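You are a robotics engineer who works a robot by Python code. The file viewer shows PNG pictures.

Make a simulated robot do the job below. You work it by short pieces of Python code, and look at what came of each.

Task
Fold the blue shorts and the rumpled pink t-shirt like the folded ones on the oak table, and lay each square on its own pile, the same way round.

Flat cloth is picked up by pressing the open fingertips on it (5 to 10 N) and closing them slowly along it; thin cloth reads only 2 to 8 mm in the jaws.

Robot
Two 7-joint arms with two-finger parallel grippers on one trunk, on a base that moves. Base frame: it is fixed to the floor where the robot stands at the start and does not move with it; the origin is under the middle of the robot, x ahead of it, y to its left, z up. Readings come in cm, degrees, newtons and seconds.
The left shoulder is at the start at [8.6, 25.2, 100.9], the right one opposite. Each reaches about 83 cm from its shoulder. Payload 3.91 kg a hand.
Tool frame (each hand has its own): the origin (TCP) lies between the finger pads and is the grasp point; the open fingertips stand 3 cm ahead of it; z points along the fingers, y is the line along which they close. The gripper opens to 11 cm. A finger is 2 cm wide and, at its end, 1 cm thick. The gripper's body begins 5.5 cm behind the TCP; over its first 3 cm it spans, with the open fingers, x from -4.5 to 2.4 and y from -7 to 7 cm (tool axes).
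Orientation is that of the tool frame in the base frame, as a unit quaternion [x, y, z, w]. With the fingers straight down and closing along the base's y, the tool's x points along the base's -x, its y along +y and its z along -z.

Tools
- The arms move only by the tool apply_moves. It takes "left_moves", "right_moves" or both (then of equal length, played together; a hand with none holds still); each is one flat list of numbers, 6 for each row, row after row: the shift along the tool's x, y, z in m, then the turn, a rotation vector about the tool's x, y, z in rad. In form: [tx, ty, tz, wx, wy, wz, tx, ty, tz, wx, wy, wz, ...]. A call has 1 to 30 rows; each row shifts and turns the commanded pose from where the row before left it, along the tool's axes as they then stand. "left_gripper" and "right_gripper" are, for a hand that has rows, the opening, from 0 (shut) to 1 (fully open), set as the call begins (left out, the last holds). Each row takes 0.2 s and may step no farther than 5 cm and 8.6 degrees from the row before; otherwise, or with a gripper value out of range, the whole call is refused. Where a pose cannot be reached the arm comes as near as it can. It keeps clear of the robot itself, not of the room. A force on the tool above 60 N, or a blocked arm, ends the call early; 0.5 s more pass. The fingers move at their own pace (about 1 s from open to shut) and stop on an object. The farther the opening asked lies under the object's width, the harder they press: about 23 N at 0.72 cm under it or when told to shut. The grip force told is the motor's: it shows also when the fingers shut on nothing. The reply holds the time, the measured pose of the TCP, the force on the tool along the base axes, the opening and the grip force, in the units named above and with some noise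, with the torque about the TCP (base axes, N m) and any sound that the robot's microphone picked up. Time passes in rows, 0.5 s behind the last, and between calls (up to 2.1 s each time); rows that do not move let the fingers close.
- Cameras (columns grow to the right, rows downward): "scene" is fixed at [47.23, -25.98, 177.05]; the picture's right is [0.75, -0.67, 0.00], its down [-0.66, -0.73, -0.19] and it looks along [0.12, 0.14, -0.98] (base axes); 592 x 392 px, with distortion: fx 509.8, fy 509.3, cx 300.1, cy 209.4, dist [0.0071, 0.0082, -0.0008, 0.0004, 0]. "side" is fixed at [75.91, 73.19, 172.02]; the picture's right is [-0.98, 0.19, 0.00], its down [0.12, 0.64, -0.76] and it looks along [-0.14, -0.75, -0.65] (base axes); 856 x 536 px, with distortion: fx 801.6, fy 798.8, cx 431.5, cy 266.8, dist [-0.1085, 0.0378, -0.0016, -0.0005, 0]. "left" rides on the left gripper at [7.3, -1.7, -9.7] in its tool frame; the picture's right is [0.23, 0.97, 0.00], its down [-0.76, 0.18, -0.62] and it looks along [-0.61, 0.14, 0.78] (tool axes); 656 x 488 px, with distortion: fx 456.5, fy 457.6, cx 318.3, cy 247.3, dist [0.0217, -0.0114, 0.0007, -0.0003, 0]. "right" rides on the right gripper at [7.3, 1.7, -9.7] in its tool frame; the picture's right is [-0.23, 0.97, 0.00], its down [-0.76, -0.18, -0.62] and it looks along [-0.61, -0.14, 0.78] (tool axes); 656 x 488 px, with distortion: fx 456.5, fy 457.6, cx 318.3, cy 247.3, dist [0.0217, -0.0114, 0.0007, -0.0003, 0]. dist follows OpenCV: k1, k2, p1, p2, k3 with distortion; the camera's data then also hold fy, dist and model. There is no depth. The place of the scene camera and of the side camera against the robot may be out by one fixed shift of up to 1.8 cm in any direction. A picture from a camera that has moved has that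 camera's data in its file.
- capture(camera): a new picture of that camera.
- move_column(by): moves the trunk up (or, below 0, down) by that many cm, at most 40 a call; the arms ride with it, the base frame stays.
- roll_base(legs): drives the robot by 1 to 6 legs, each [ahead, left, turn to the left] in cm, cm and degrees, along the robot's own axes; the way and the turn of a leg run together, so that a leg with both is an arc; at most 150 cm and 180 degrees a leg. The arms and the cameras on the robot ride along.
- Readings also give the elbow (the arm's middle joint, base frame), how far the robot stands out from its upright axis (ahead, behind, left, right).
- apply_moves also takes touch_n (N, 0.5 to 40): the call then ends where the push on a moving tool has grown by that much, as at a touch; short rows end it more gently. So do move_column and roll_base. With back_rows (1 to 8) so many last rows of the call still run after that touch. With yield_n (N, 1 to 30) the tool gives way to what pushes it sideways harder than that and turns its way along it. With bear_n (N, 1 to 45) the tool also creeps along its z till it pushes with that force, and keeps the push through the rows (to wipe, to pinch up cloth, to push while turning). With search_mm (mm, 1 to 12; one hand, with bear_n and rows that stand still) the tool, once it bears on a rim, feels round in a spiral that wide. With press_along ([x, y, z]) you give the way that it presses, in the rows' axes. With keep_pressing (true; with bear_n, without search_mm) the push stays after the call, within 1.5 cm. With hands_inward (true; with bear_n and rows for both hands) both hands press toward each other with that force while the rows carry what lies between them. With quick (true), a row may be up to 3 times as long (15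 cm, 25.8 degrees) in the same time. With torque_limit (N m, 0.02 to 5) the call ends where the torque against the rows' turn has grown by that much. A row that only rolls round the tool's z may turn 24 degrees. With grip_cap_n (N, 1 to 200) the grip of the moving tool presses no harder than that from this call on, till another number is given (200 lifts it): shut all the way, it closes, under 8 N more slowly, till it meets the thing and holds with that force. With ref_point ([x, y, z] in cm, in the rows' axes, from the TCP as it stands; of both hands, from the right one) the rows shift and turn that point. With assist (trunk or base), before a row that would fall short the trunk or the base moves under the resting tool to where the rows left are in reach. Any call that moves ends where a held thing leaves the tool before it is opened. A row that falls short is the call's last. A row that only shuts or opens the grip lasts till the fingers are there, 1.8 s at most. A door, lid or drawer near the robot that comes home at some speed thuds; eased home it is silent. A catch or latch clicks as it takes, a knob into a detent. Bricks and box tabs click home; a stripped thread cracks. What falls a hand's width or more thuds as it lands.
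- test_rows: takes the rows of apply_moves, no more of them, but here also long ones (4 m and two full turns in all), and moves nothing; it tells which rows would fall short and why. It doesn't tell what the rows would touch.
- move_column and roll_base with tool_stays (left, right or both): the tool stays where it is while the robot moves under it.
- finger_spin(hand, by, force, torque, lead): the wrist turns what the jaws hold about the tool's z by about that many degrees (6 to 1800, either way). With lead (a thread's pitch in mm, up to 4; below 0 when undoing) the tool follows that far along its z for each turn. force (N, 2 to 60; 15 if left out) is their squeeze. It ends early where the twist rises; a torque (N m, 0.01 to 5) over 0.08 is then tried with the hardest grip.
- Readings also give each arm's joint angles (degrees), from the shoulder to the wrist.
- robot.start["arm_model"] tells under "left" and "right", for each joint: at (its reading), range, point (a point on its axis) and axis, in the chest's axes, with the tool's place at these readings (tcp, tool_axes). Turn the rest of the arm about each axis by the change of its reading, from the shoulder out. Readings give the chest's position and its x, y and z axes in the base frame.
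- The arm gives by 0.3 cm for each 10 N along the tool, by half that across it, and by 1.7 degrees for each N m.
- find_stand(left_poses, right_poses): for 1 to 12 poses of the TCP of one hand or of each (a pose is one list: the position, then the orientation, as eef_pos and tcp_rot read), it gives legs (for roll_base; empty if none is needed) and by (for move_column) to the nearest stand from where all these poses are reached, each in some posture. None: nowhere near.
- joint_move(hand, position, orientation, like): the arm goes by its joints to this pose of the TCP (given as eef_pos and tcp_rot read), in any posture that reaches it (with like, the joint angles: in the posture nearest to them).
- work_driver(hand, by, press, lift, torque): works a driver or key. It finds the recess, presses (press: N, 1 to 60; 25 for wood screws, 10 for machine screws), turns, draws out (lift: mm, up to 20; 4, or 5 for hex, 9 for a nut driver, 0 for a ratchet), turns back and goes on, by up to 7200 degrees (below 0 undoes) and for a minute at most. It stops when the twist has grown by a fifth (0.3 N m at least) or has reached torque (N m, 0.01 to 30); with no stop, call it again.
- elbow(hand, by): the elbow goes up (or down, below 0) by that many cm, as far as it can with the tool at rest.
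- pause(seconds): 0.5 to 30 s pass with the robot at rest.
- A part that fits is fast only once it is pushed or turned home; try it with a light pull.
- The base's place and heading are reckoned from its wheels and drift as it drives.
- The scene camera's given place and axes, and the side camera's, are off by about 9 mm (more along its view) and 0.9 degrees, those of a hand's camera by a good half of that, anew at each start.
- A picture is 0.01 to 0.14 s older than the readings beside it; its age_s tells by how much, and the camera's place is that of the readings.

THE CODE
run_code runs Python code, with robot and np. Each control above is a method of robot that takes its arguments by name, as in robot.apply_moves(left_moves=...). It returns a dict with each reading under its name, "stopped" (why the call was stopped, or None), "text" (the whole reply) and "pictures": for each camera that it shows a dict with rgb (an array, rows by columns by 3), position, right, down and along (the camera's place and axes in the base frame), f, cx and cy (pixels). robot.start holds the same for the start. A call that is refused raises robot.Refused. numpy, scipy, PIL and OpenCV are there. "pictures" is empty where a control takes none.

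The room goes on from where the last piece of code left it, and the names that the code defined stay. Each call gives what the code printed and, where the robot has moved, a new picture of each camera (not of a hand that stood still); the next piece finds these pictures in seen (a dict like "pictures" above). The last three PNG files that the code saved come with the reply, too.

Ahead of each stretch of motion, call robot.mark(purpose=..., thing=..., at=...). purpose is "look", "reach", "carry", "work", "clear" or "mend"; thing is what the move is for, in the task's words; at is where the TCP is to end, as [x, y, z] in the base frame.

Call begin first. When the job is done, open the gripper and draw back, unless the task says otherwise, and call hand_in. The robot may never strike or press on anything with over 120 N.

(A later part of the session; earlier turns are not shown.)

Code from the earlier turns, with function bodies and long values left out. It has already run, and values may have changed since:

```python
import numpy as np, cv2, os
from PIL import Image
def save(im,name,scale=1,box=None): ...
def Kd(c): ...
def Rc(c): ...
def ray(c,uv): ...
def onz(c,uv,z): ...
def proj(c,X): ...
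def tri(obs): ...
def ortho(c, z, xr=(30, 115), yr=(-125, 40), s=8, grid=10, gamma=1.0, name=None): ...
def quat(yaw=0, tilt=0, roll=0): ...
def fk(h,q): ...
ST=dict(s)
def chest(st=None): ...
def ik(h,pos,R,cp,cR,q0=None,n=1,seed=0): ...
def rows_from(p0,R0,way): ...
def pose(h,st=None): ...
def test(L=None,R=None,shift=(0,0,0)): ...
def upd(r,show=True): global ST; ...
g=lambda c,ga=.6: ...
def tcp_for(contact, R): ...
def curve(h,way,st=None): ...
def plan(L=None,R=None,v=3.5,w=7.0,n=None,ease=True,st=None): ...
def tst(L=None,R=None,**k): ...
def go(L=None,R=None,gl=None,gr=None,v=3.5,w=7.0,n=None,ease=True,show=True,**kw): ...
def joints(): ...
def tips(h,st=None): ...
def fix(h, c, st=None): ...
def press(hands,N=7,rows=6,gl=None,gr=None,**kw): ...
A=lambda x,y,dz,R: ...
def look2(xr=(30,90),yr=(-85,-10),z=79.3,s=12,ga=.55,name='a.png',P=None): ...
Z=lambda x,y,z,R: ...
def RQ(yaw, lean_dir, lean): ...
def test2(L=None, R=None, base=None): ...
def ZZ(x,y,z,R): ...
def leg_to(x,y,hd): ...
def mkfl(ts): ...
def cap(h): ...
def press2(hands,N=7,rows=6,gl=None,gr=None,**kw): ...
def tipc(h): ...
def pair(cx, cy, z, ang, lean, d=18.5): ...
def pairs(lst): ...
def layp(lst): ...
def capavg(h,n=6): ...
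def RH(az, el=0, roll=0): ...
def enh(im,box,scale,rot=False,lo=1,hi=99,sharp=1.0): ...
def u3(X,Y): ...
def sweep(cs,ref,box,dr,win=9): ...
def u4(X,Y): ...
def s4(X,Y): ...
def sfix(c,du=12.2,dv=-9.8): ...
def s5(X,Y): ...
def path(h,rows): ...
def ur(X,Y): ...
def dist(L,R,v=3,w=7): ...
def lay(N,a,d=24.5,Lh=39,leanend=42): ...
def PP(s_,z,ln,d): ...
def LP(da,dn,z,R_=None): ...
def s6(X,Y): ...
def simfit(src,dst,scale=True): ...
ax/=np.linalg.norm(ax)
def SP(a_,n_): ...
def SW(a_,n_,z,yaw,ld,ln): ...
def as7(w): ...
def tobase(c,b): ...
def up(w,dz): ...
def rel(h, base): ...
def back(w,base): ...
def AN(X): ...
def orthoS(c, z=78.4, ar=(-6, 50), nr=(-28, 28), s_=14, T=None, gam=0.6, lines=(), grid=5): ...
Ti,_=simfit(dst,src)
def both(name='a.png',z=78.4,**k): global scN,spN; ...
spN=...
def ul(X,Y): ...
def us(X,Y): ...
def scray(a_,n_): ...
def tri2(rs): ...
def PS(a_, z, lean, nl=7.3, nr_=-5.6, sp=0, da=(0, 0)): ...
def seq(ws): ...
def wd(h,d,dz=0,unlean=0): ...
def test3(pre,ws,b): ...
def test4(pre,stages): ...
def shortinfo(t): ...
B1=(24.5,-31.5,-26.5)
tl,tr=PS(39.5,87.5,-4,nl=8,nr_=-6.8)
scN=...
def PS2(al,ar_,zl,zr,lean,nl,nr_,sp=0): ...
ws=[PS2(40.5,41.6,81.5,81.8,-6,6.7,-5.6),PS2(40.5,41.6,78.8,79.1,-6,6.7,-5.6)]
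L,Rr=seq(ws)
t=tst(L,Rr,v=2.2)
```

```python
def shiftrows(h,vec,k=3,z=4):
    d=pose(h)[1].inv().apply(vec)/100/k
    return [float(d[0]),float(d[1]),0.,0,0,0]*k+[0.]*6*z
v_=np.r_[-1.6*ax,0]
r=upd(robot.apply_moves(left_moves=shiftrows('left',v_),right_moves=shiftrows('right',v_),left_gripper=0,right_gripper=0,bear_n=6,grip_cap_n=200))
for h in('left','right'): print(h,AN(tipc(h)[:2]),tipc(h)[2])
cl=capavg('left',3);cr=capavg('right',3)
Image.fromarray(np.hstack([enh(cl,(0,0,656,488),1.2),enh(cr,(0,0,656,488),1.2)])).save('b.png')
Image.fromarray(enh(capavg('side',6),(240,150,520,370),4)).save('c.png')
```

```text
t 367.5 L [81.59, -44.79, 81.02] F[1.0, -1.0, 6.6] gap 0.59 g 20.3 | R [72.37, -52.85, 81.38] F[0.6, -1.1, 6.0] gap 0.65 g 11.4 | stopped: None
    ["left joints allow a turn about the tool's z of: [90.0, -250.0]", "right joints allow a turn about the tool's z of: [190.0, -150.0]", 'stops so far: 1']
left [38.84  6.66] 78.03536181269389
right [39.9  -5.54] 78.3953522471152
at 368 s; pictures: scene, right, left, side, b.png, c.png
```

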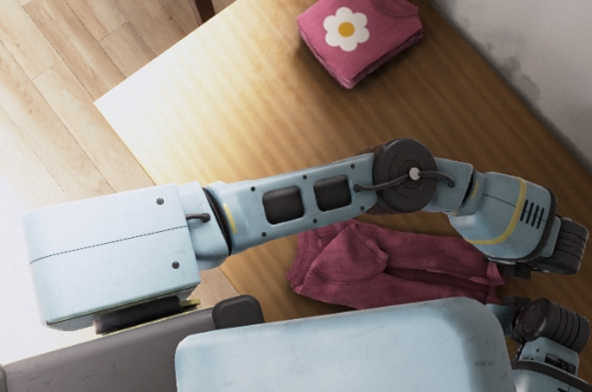

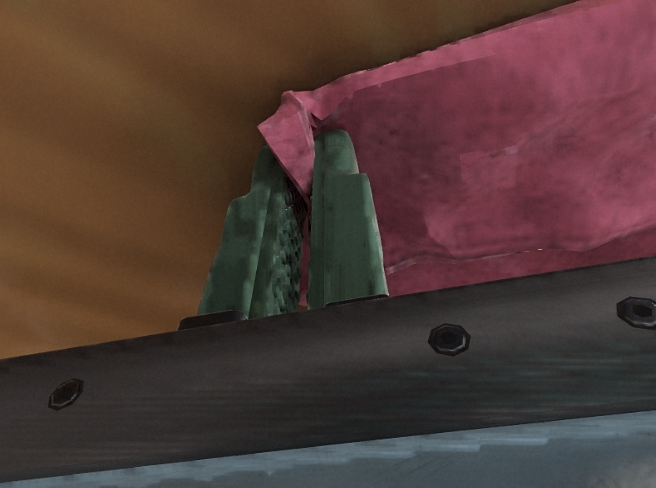

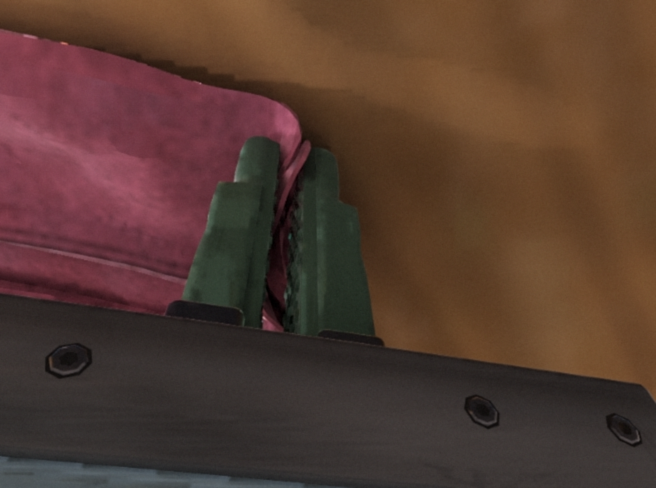

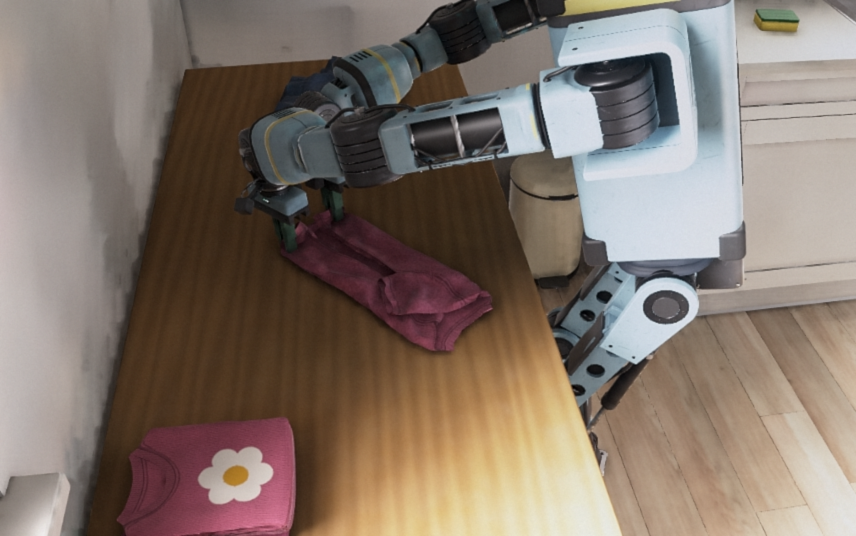

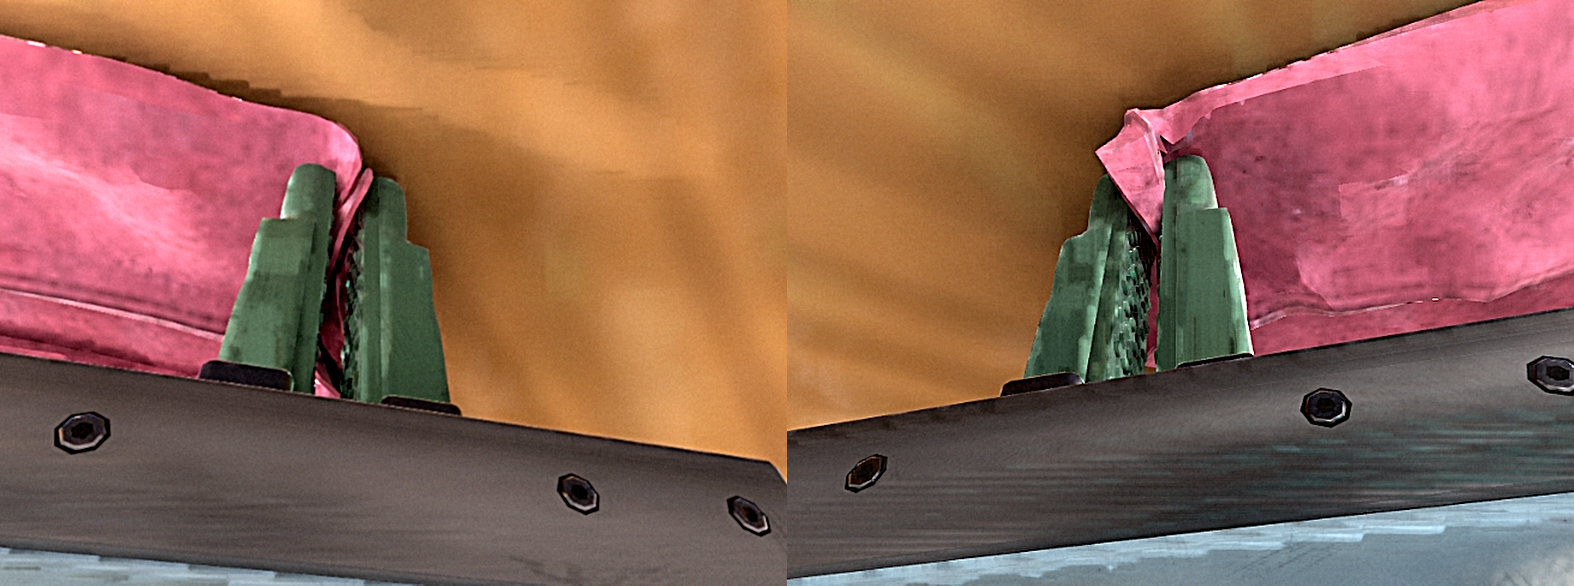

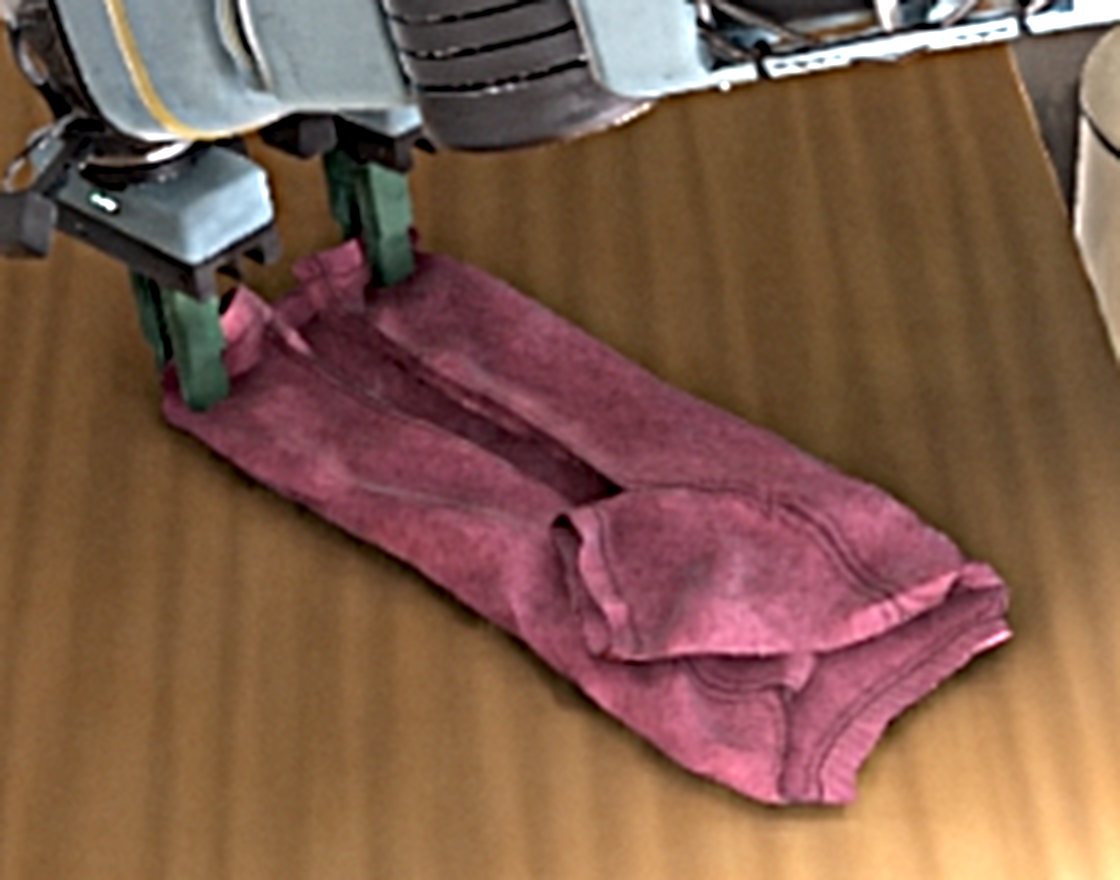

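```python
sp_=capavg('side',16);sc_=capavg('scene',16)
Image.fromarray(enh(sp_,(100,400,320,536),6)).save('a.png')
Image.fromarray(enh(sc_,(280,0,440,100),8)).save('b.png')
```

```text
at 368 s; pictures: a.png, b.png
```

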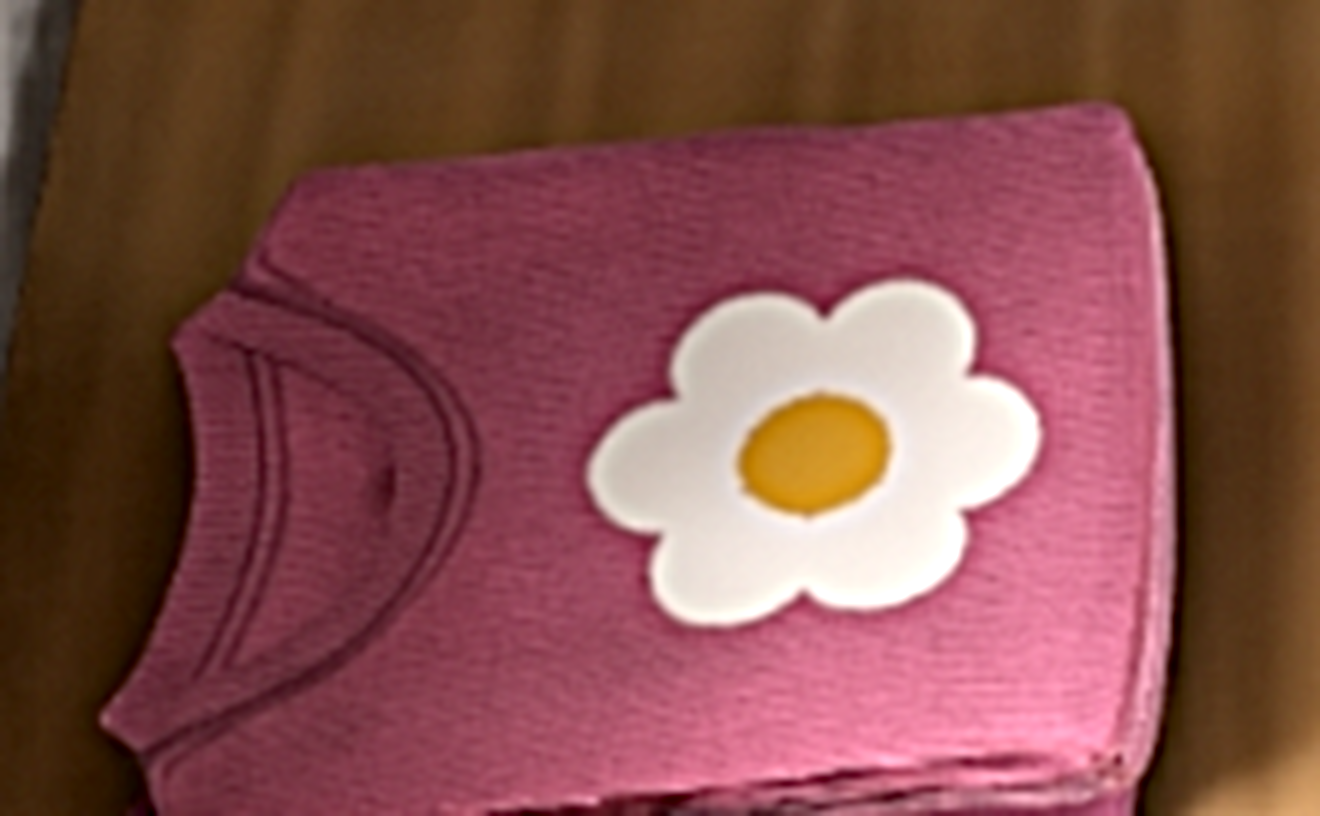

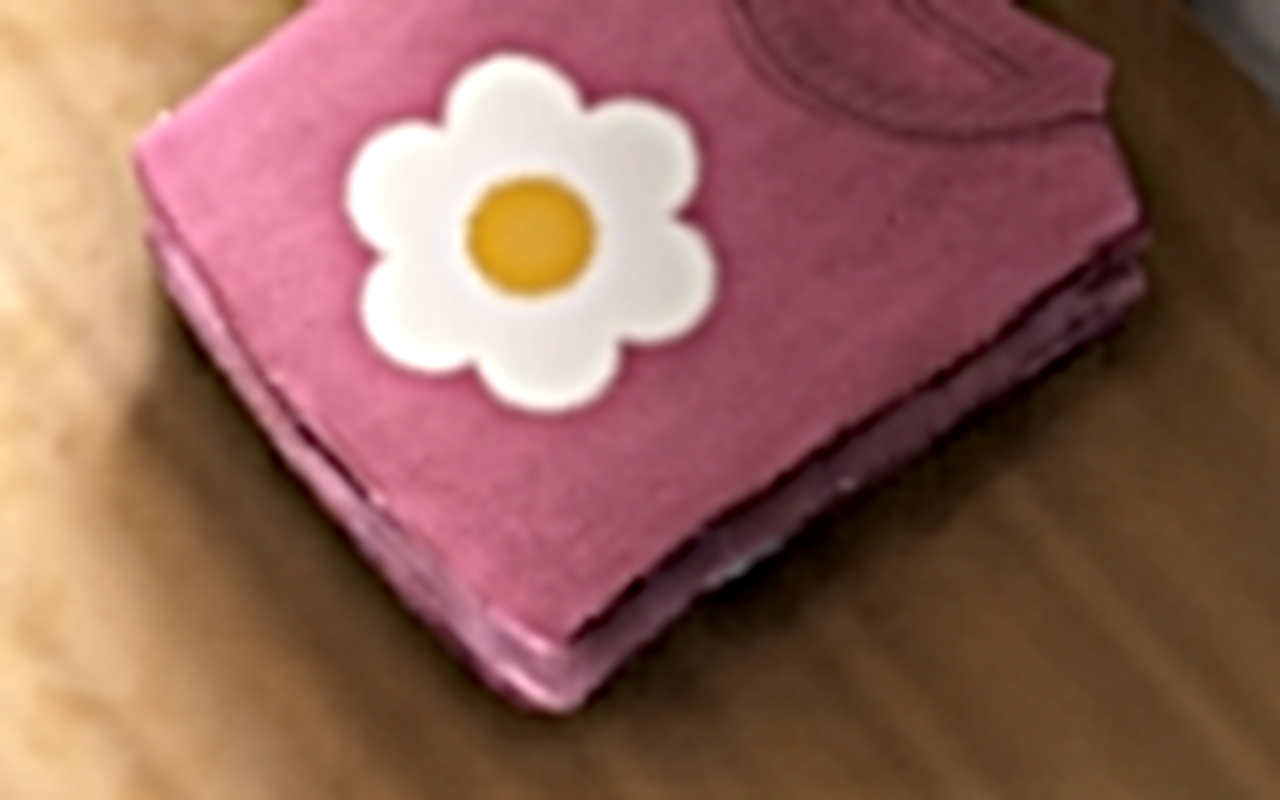

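```python
robot.mark(purpose='work',thing='pink t-shirt: fold the hem half up to the neck',at=[float(x) for x in PS(6,81.5,36)[0][0].round(1)])
ws=[PS2(37.9,38.95,80.4,80.8,-4,6.7,-5.6),PS2(35.0,35.9,85,85.6,2,6.75,-5.65),PS2(31.6,32.2,89.8,90.6,10,6.8,-5.7)]
L,Rr=seq(ws);t=tst(L,Rr,v=2.2);print(t)
if 'short' not in t:
    go(L,Rr,gl=0,gr=0,v=2.2,grip_cap_n=200)
    cl=capavg('left',3);cr=capavg('right',3)
    Image.fromarray(np.hstack([enh(cl,(0,0,656,488),1.2),enh(cr,(0,0,656,488),1.2)])).save('b.png')
    Image.fromarray(enh(capavg('side',6),(240,150,520,370),4)).save('c.png')
```

```text
9 rows: every row is in reach
t 369.9 L [76.94, -38.14, 92.55] F[0.3, -0.3, -0.4] gap 0.56 g 20.1 | R [67.17, -46.1, 93.39] F[-0.1, 0.4, -0.2] gap 0.62 g 10.7 | stopped: None
    ["left joints allow a turn about the tool's z of: [120.0, -230.0]", "right joints allow a turn about the tool's z of: [170.0, -190.0]", 'stops so far: 1']
at 370 s; pictures: scene, right, left, side, b.png, c.png
```

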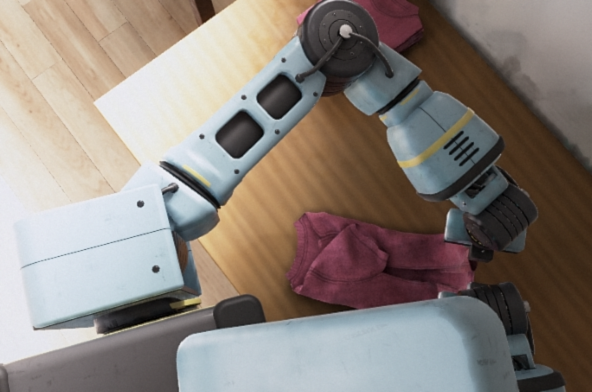

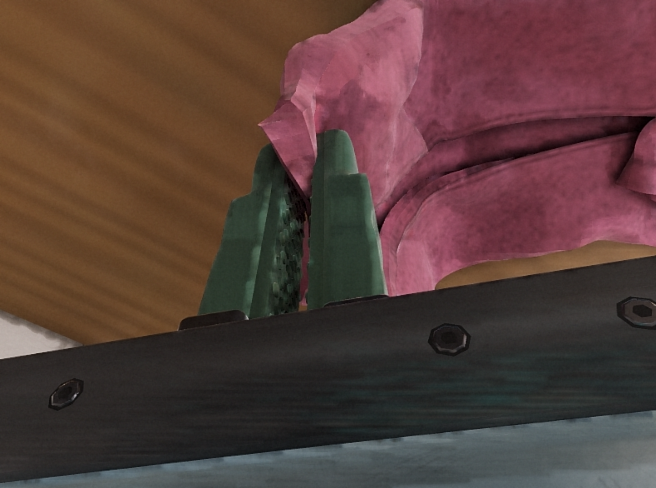

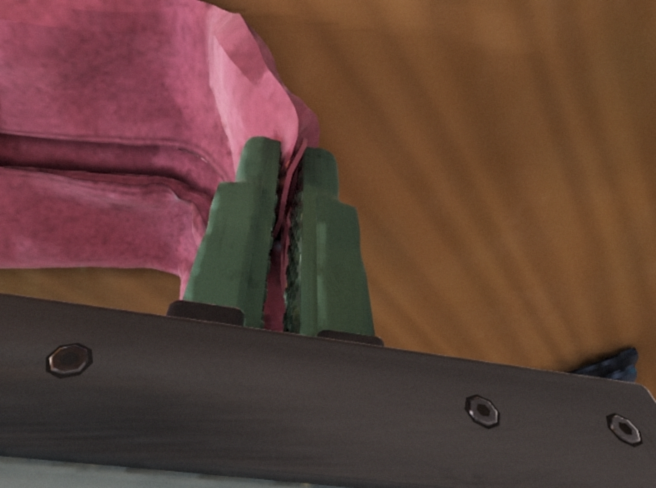

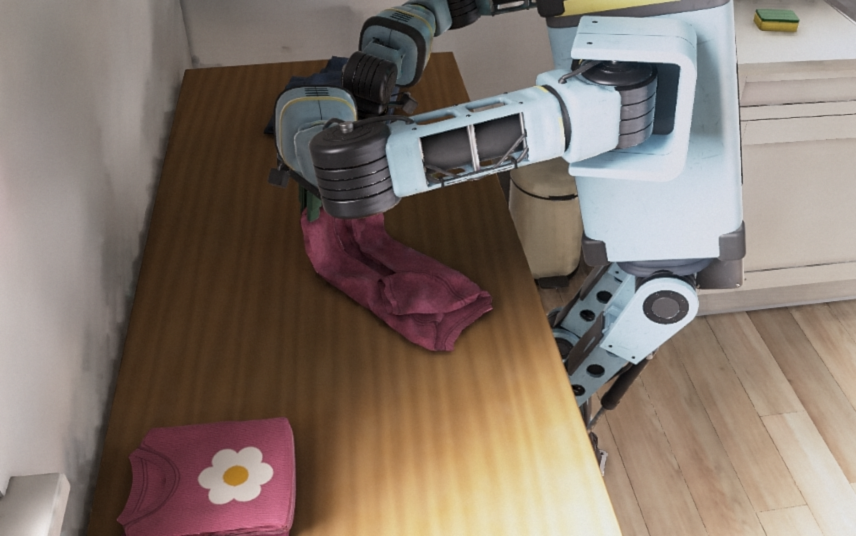

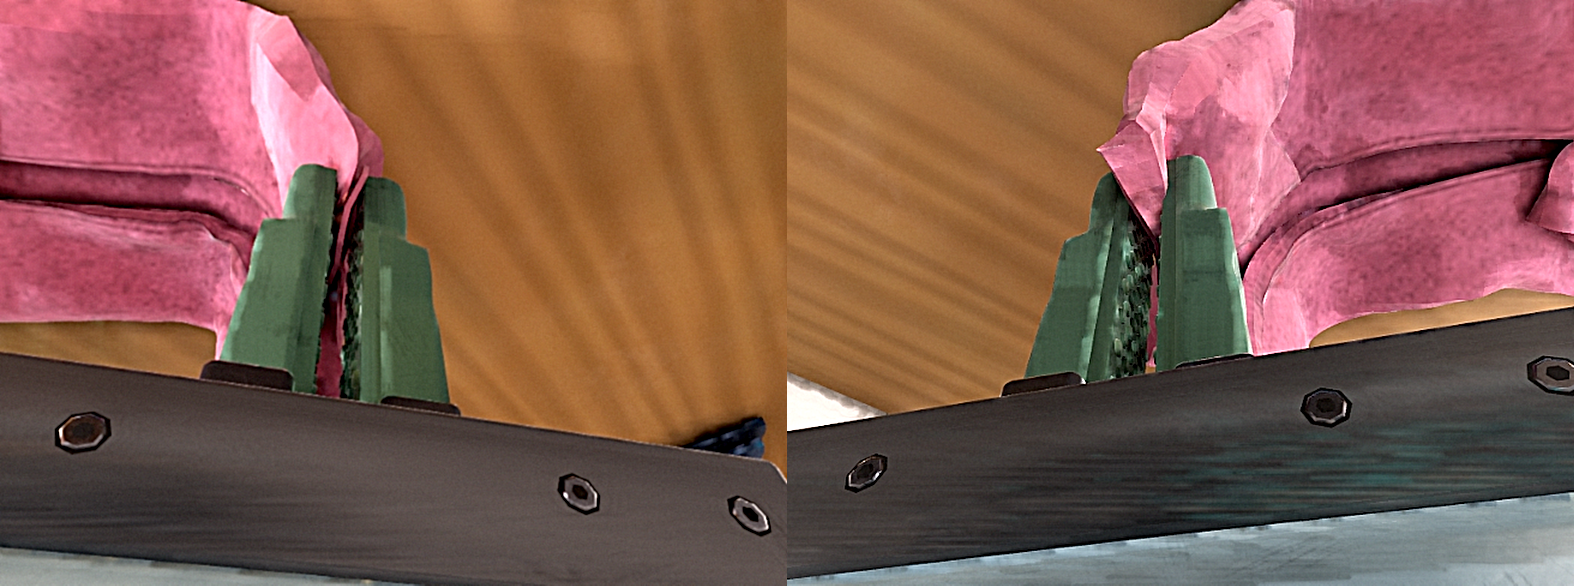

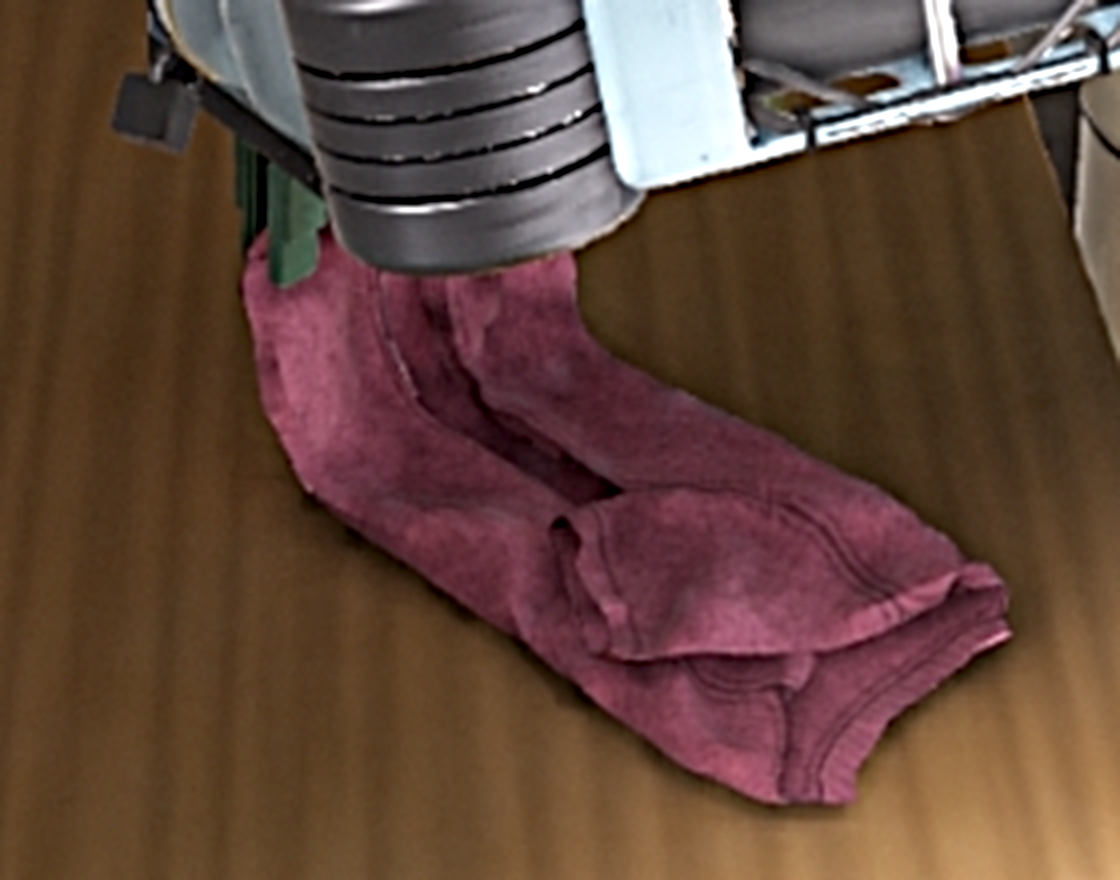

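```python
b=ST['robot x, y, heading'];D=18
B2=(b[0]-D*ax[0],b[1]-D*ax[1],b[2]);print(B2,leg_to(*B2))
r=upd(robot.roll_base(legs=[leg_to(*B2)]));print(ST['robot x, y, heading'])
for h in('left','right'): print(h,AN(tipc(h)[:2]),tipc(h)[2])
both(s_=20,lines=(9.45,-7.85),ar=(-6,30),nr=(-15,17))
cl=capavg('left',3);cr=capavg('right',3)
Image.fromarray(np.hstack([enh(cl,(0,0,656,488),1.2),enh(cr,(0,0,656,488),1.2)])).save('b.png')
Image.fromarray(enh(spN,(280,170,540,370),4)).save('c.png')
```

```text
(np.float64(14.017367638392663), np.float64(-16.505980960391838), -26.7) [-16.024807225223597, 8.197899328146306, 0.0]
t 371.8 L [66.47, -23.79, 92.55] F[0.0, -0.4, -0.2] gap 0.56 g 20.2 | R [56.66, -31.74, 93.43] F[-0.5, 0.0, 0.1] gap 0.62 g 10.9 | stopped: None
    ['stops so far: 1']
[13.66, -16.75, -26.5]
left [13.78  6.86] 89.59313860462882
right [14.41 -5.75] 90.47573786682705
at 372 s; pictures: scene, right, left, side, a.png, b.png, c.png
```

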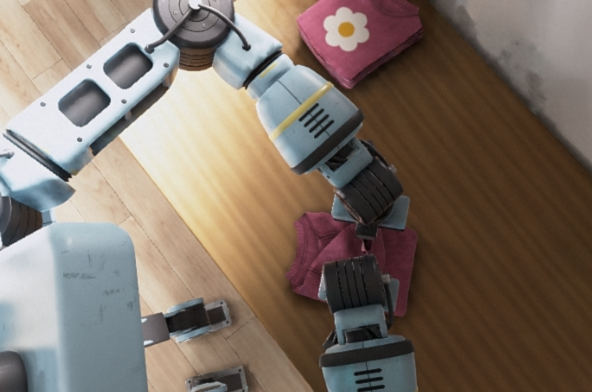

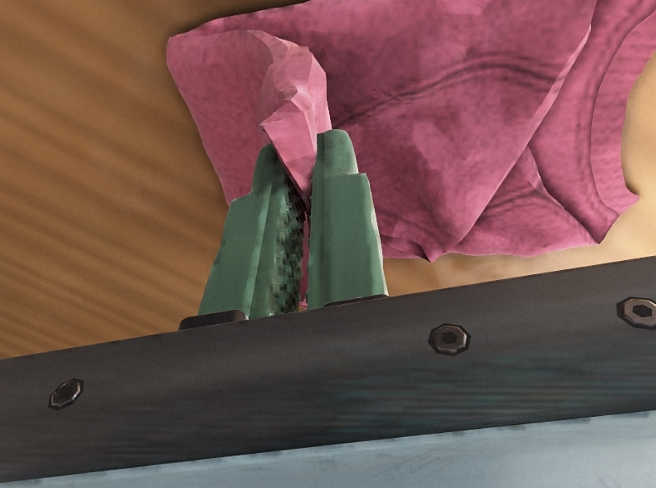

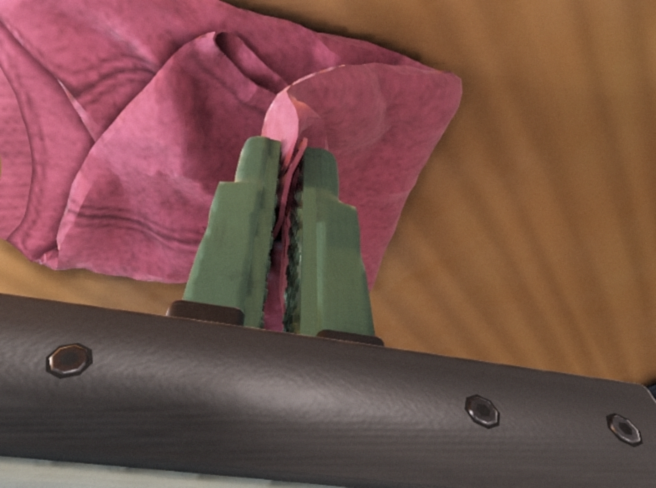

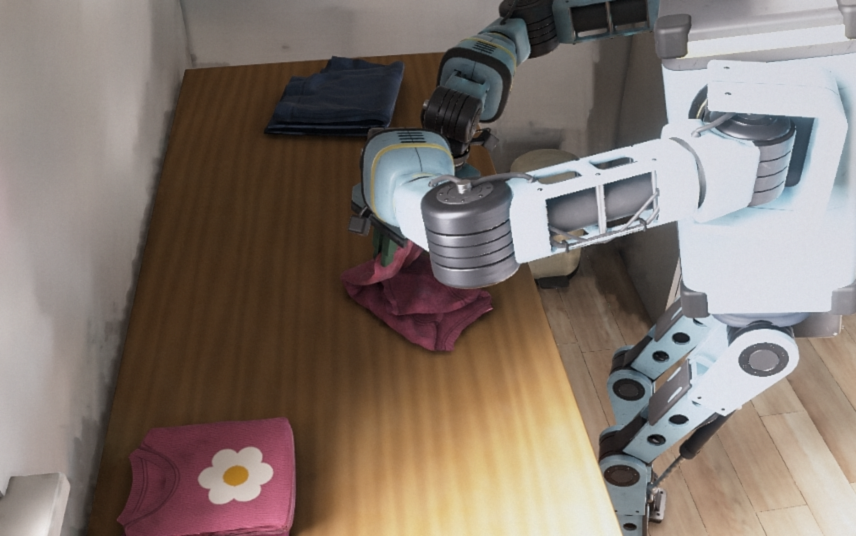

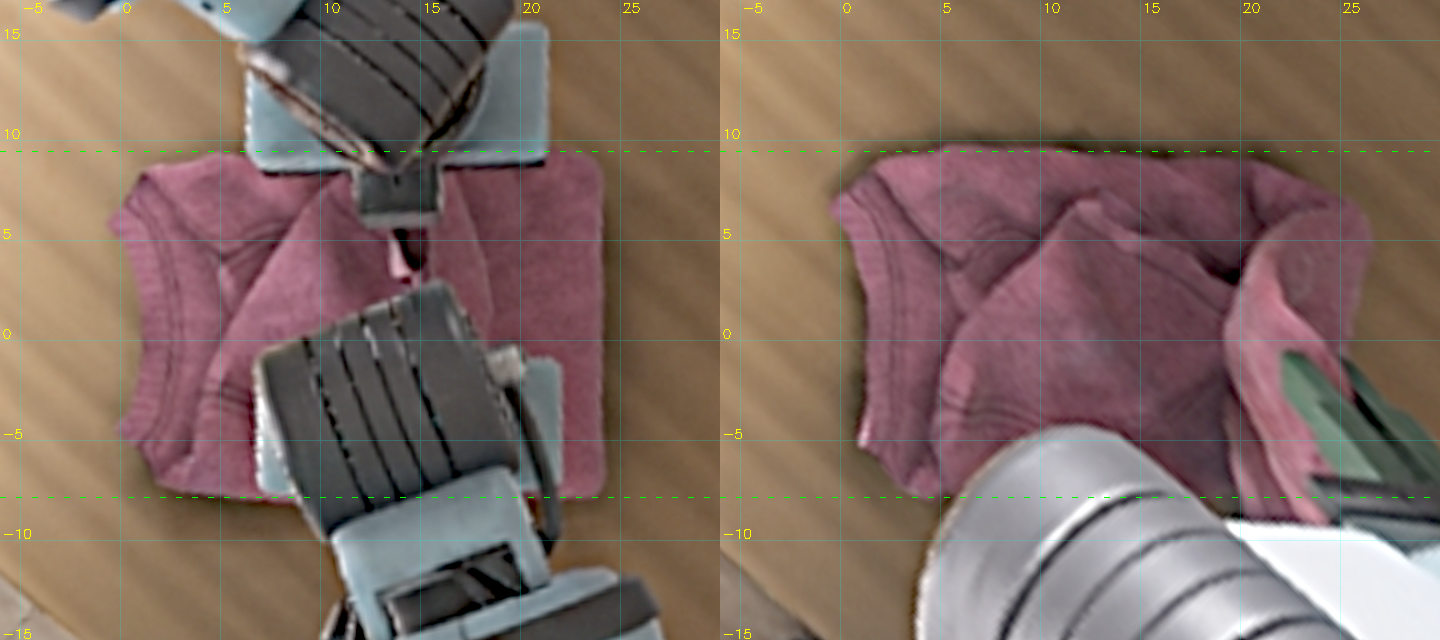

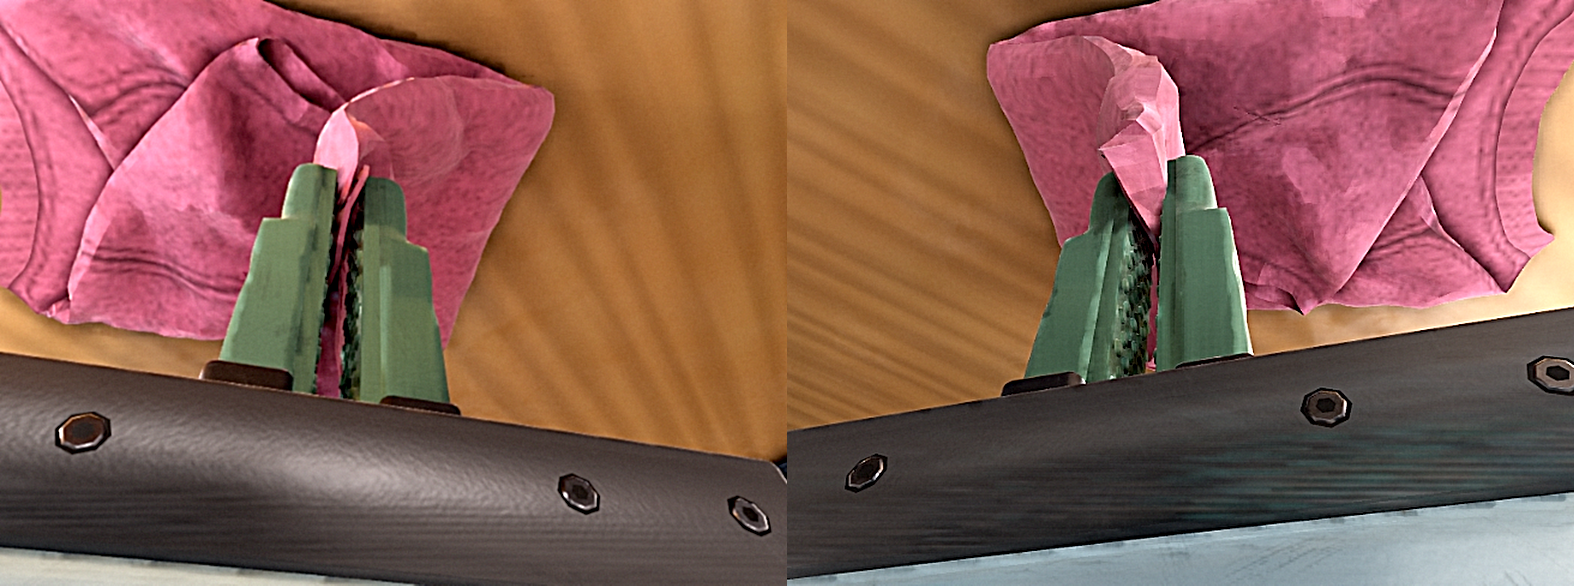

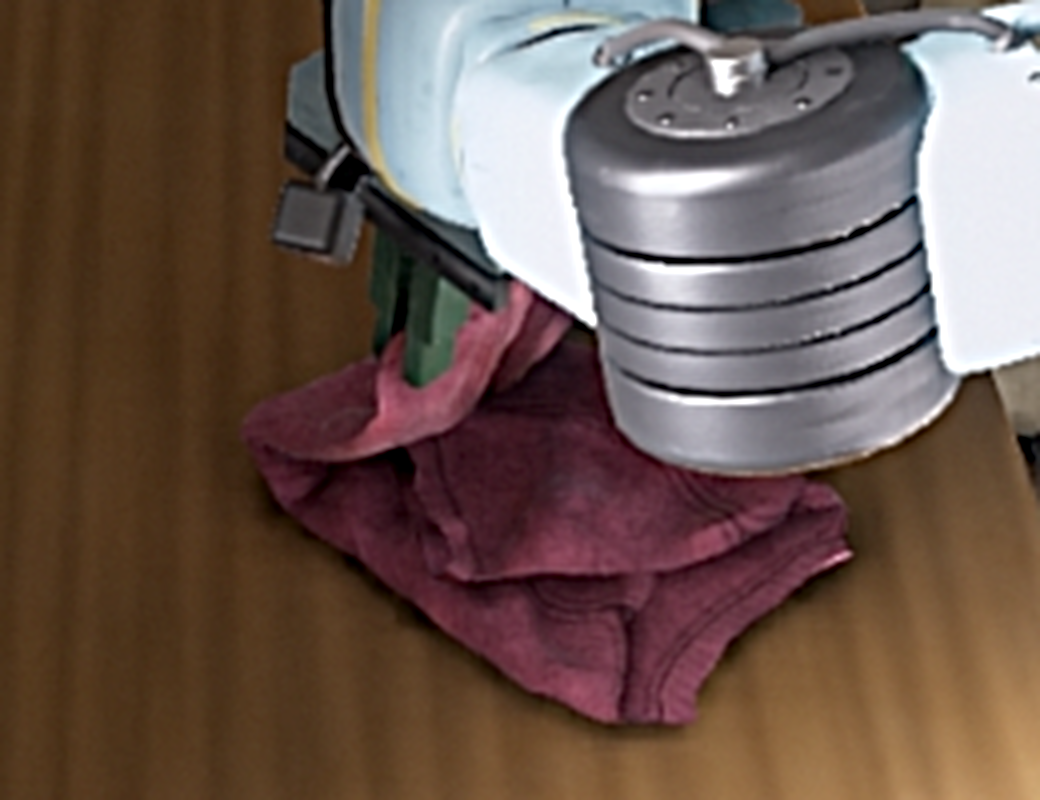

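```python
cl=capavg('left',6);cr=capavg('right',6)
Image.fromarray(np.hstack([orthoS(c,78.3,ar=(-4,26),nr=(-12,14),s_=16,grid=2,T=T_) for c,T_ in((cl,None),(cr,None),(scN,Ti))])).save('a.png')
print('R collar far tip',AN(onz(cr,(640,197),78.1)[:2]),'R far shoulder corner',AN(onz(cr,(599,243),78.3)[:2]))
print('R fold near corner',[AN(onz(cr,(167,42),z)[:2]) for z in(79.5,80.5)],' L fold far corner',[AN(onz(cl,(462,80),z)[:2]) for z in(79.5,80.5)])
```

```text
R collar far tip [-0.2   5.75] R far shoulder corner [1.55 8.87]
R fold near corner [array([23.82, -7.97]), array([23.24, -8.16])]  L fold far corner [array([24.31,  7.71]), array([23.72,  8.  ])]
at 372 s; pictures: a.png
```

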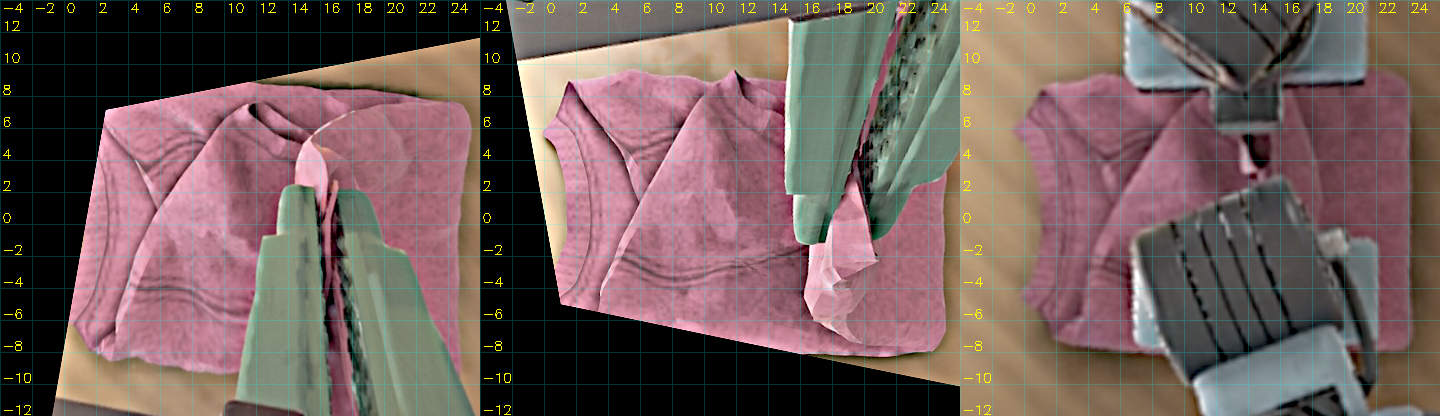

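```python
ws=[PS2(10.4,10.4,86.0,86.6,23,6.65,-5.65,sp=2),PS2(7.0,6.5,81.8,82.1,38,6.5,-5.6,sp=4)]
L,Rr=seq(ws);t=tst(L,Rr,v=2.0,w=5);print(t)
wf=ws+[PS2(5.0,4.5,81,81.3,38,6.5,-5.6,sp=4),PS2(2.5,2,83,83.3,36,6.5,-5.6,sp=4)]
print(tst(*seq(wf)))
if 'short' not in t:
    go(L,Rr,v=2.0,w=5)
    both(s_=20,lines=(9.45,-7.85),ar=(-6,30),nr=(-15,17))
    cl=capavg('left',3);cr=capavg('right',3)
    Image.fromarray(np.hstack([enh(cl,(0,0,656,488),1.2),enh(cr,(0,0,656,488),1.2)])).save('b.png')
    Image.fromarray(enh(spN,(280,170,540,370),4)).save('c.png')
```

```text
9 rows: every row is in reach
8 rows: every row is in reach
t 374.1 L [61.55, -17.34, 84.16] F[0.2, 0.2, -0.5] gap 0.53 g 20.0 | R [51.27, -24.32, 84.52] F[-1.0, -0.2, -1.0] gap 0.53 g 23.2 | stopped: None
    ["left joints allow a turn about the tool's z of: [190.0, -290.0]", "right joints allow a turn about the tool's z of: [160.0, -50.0]", 'stops so far: 1']
at 375 s; pictures: scene, right, left, side, a.png, b.png, c.png
```

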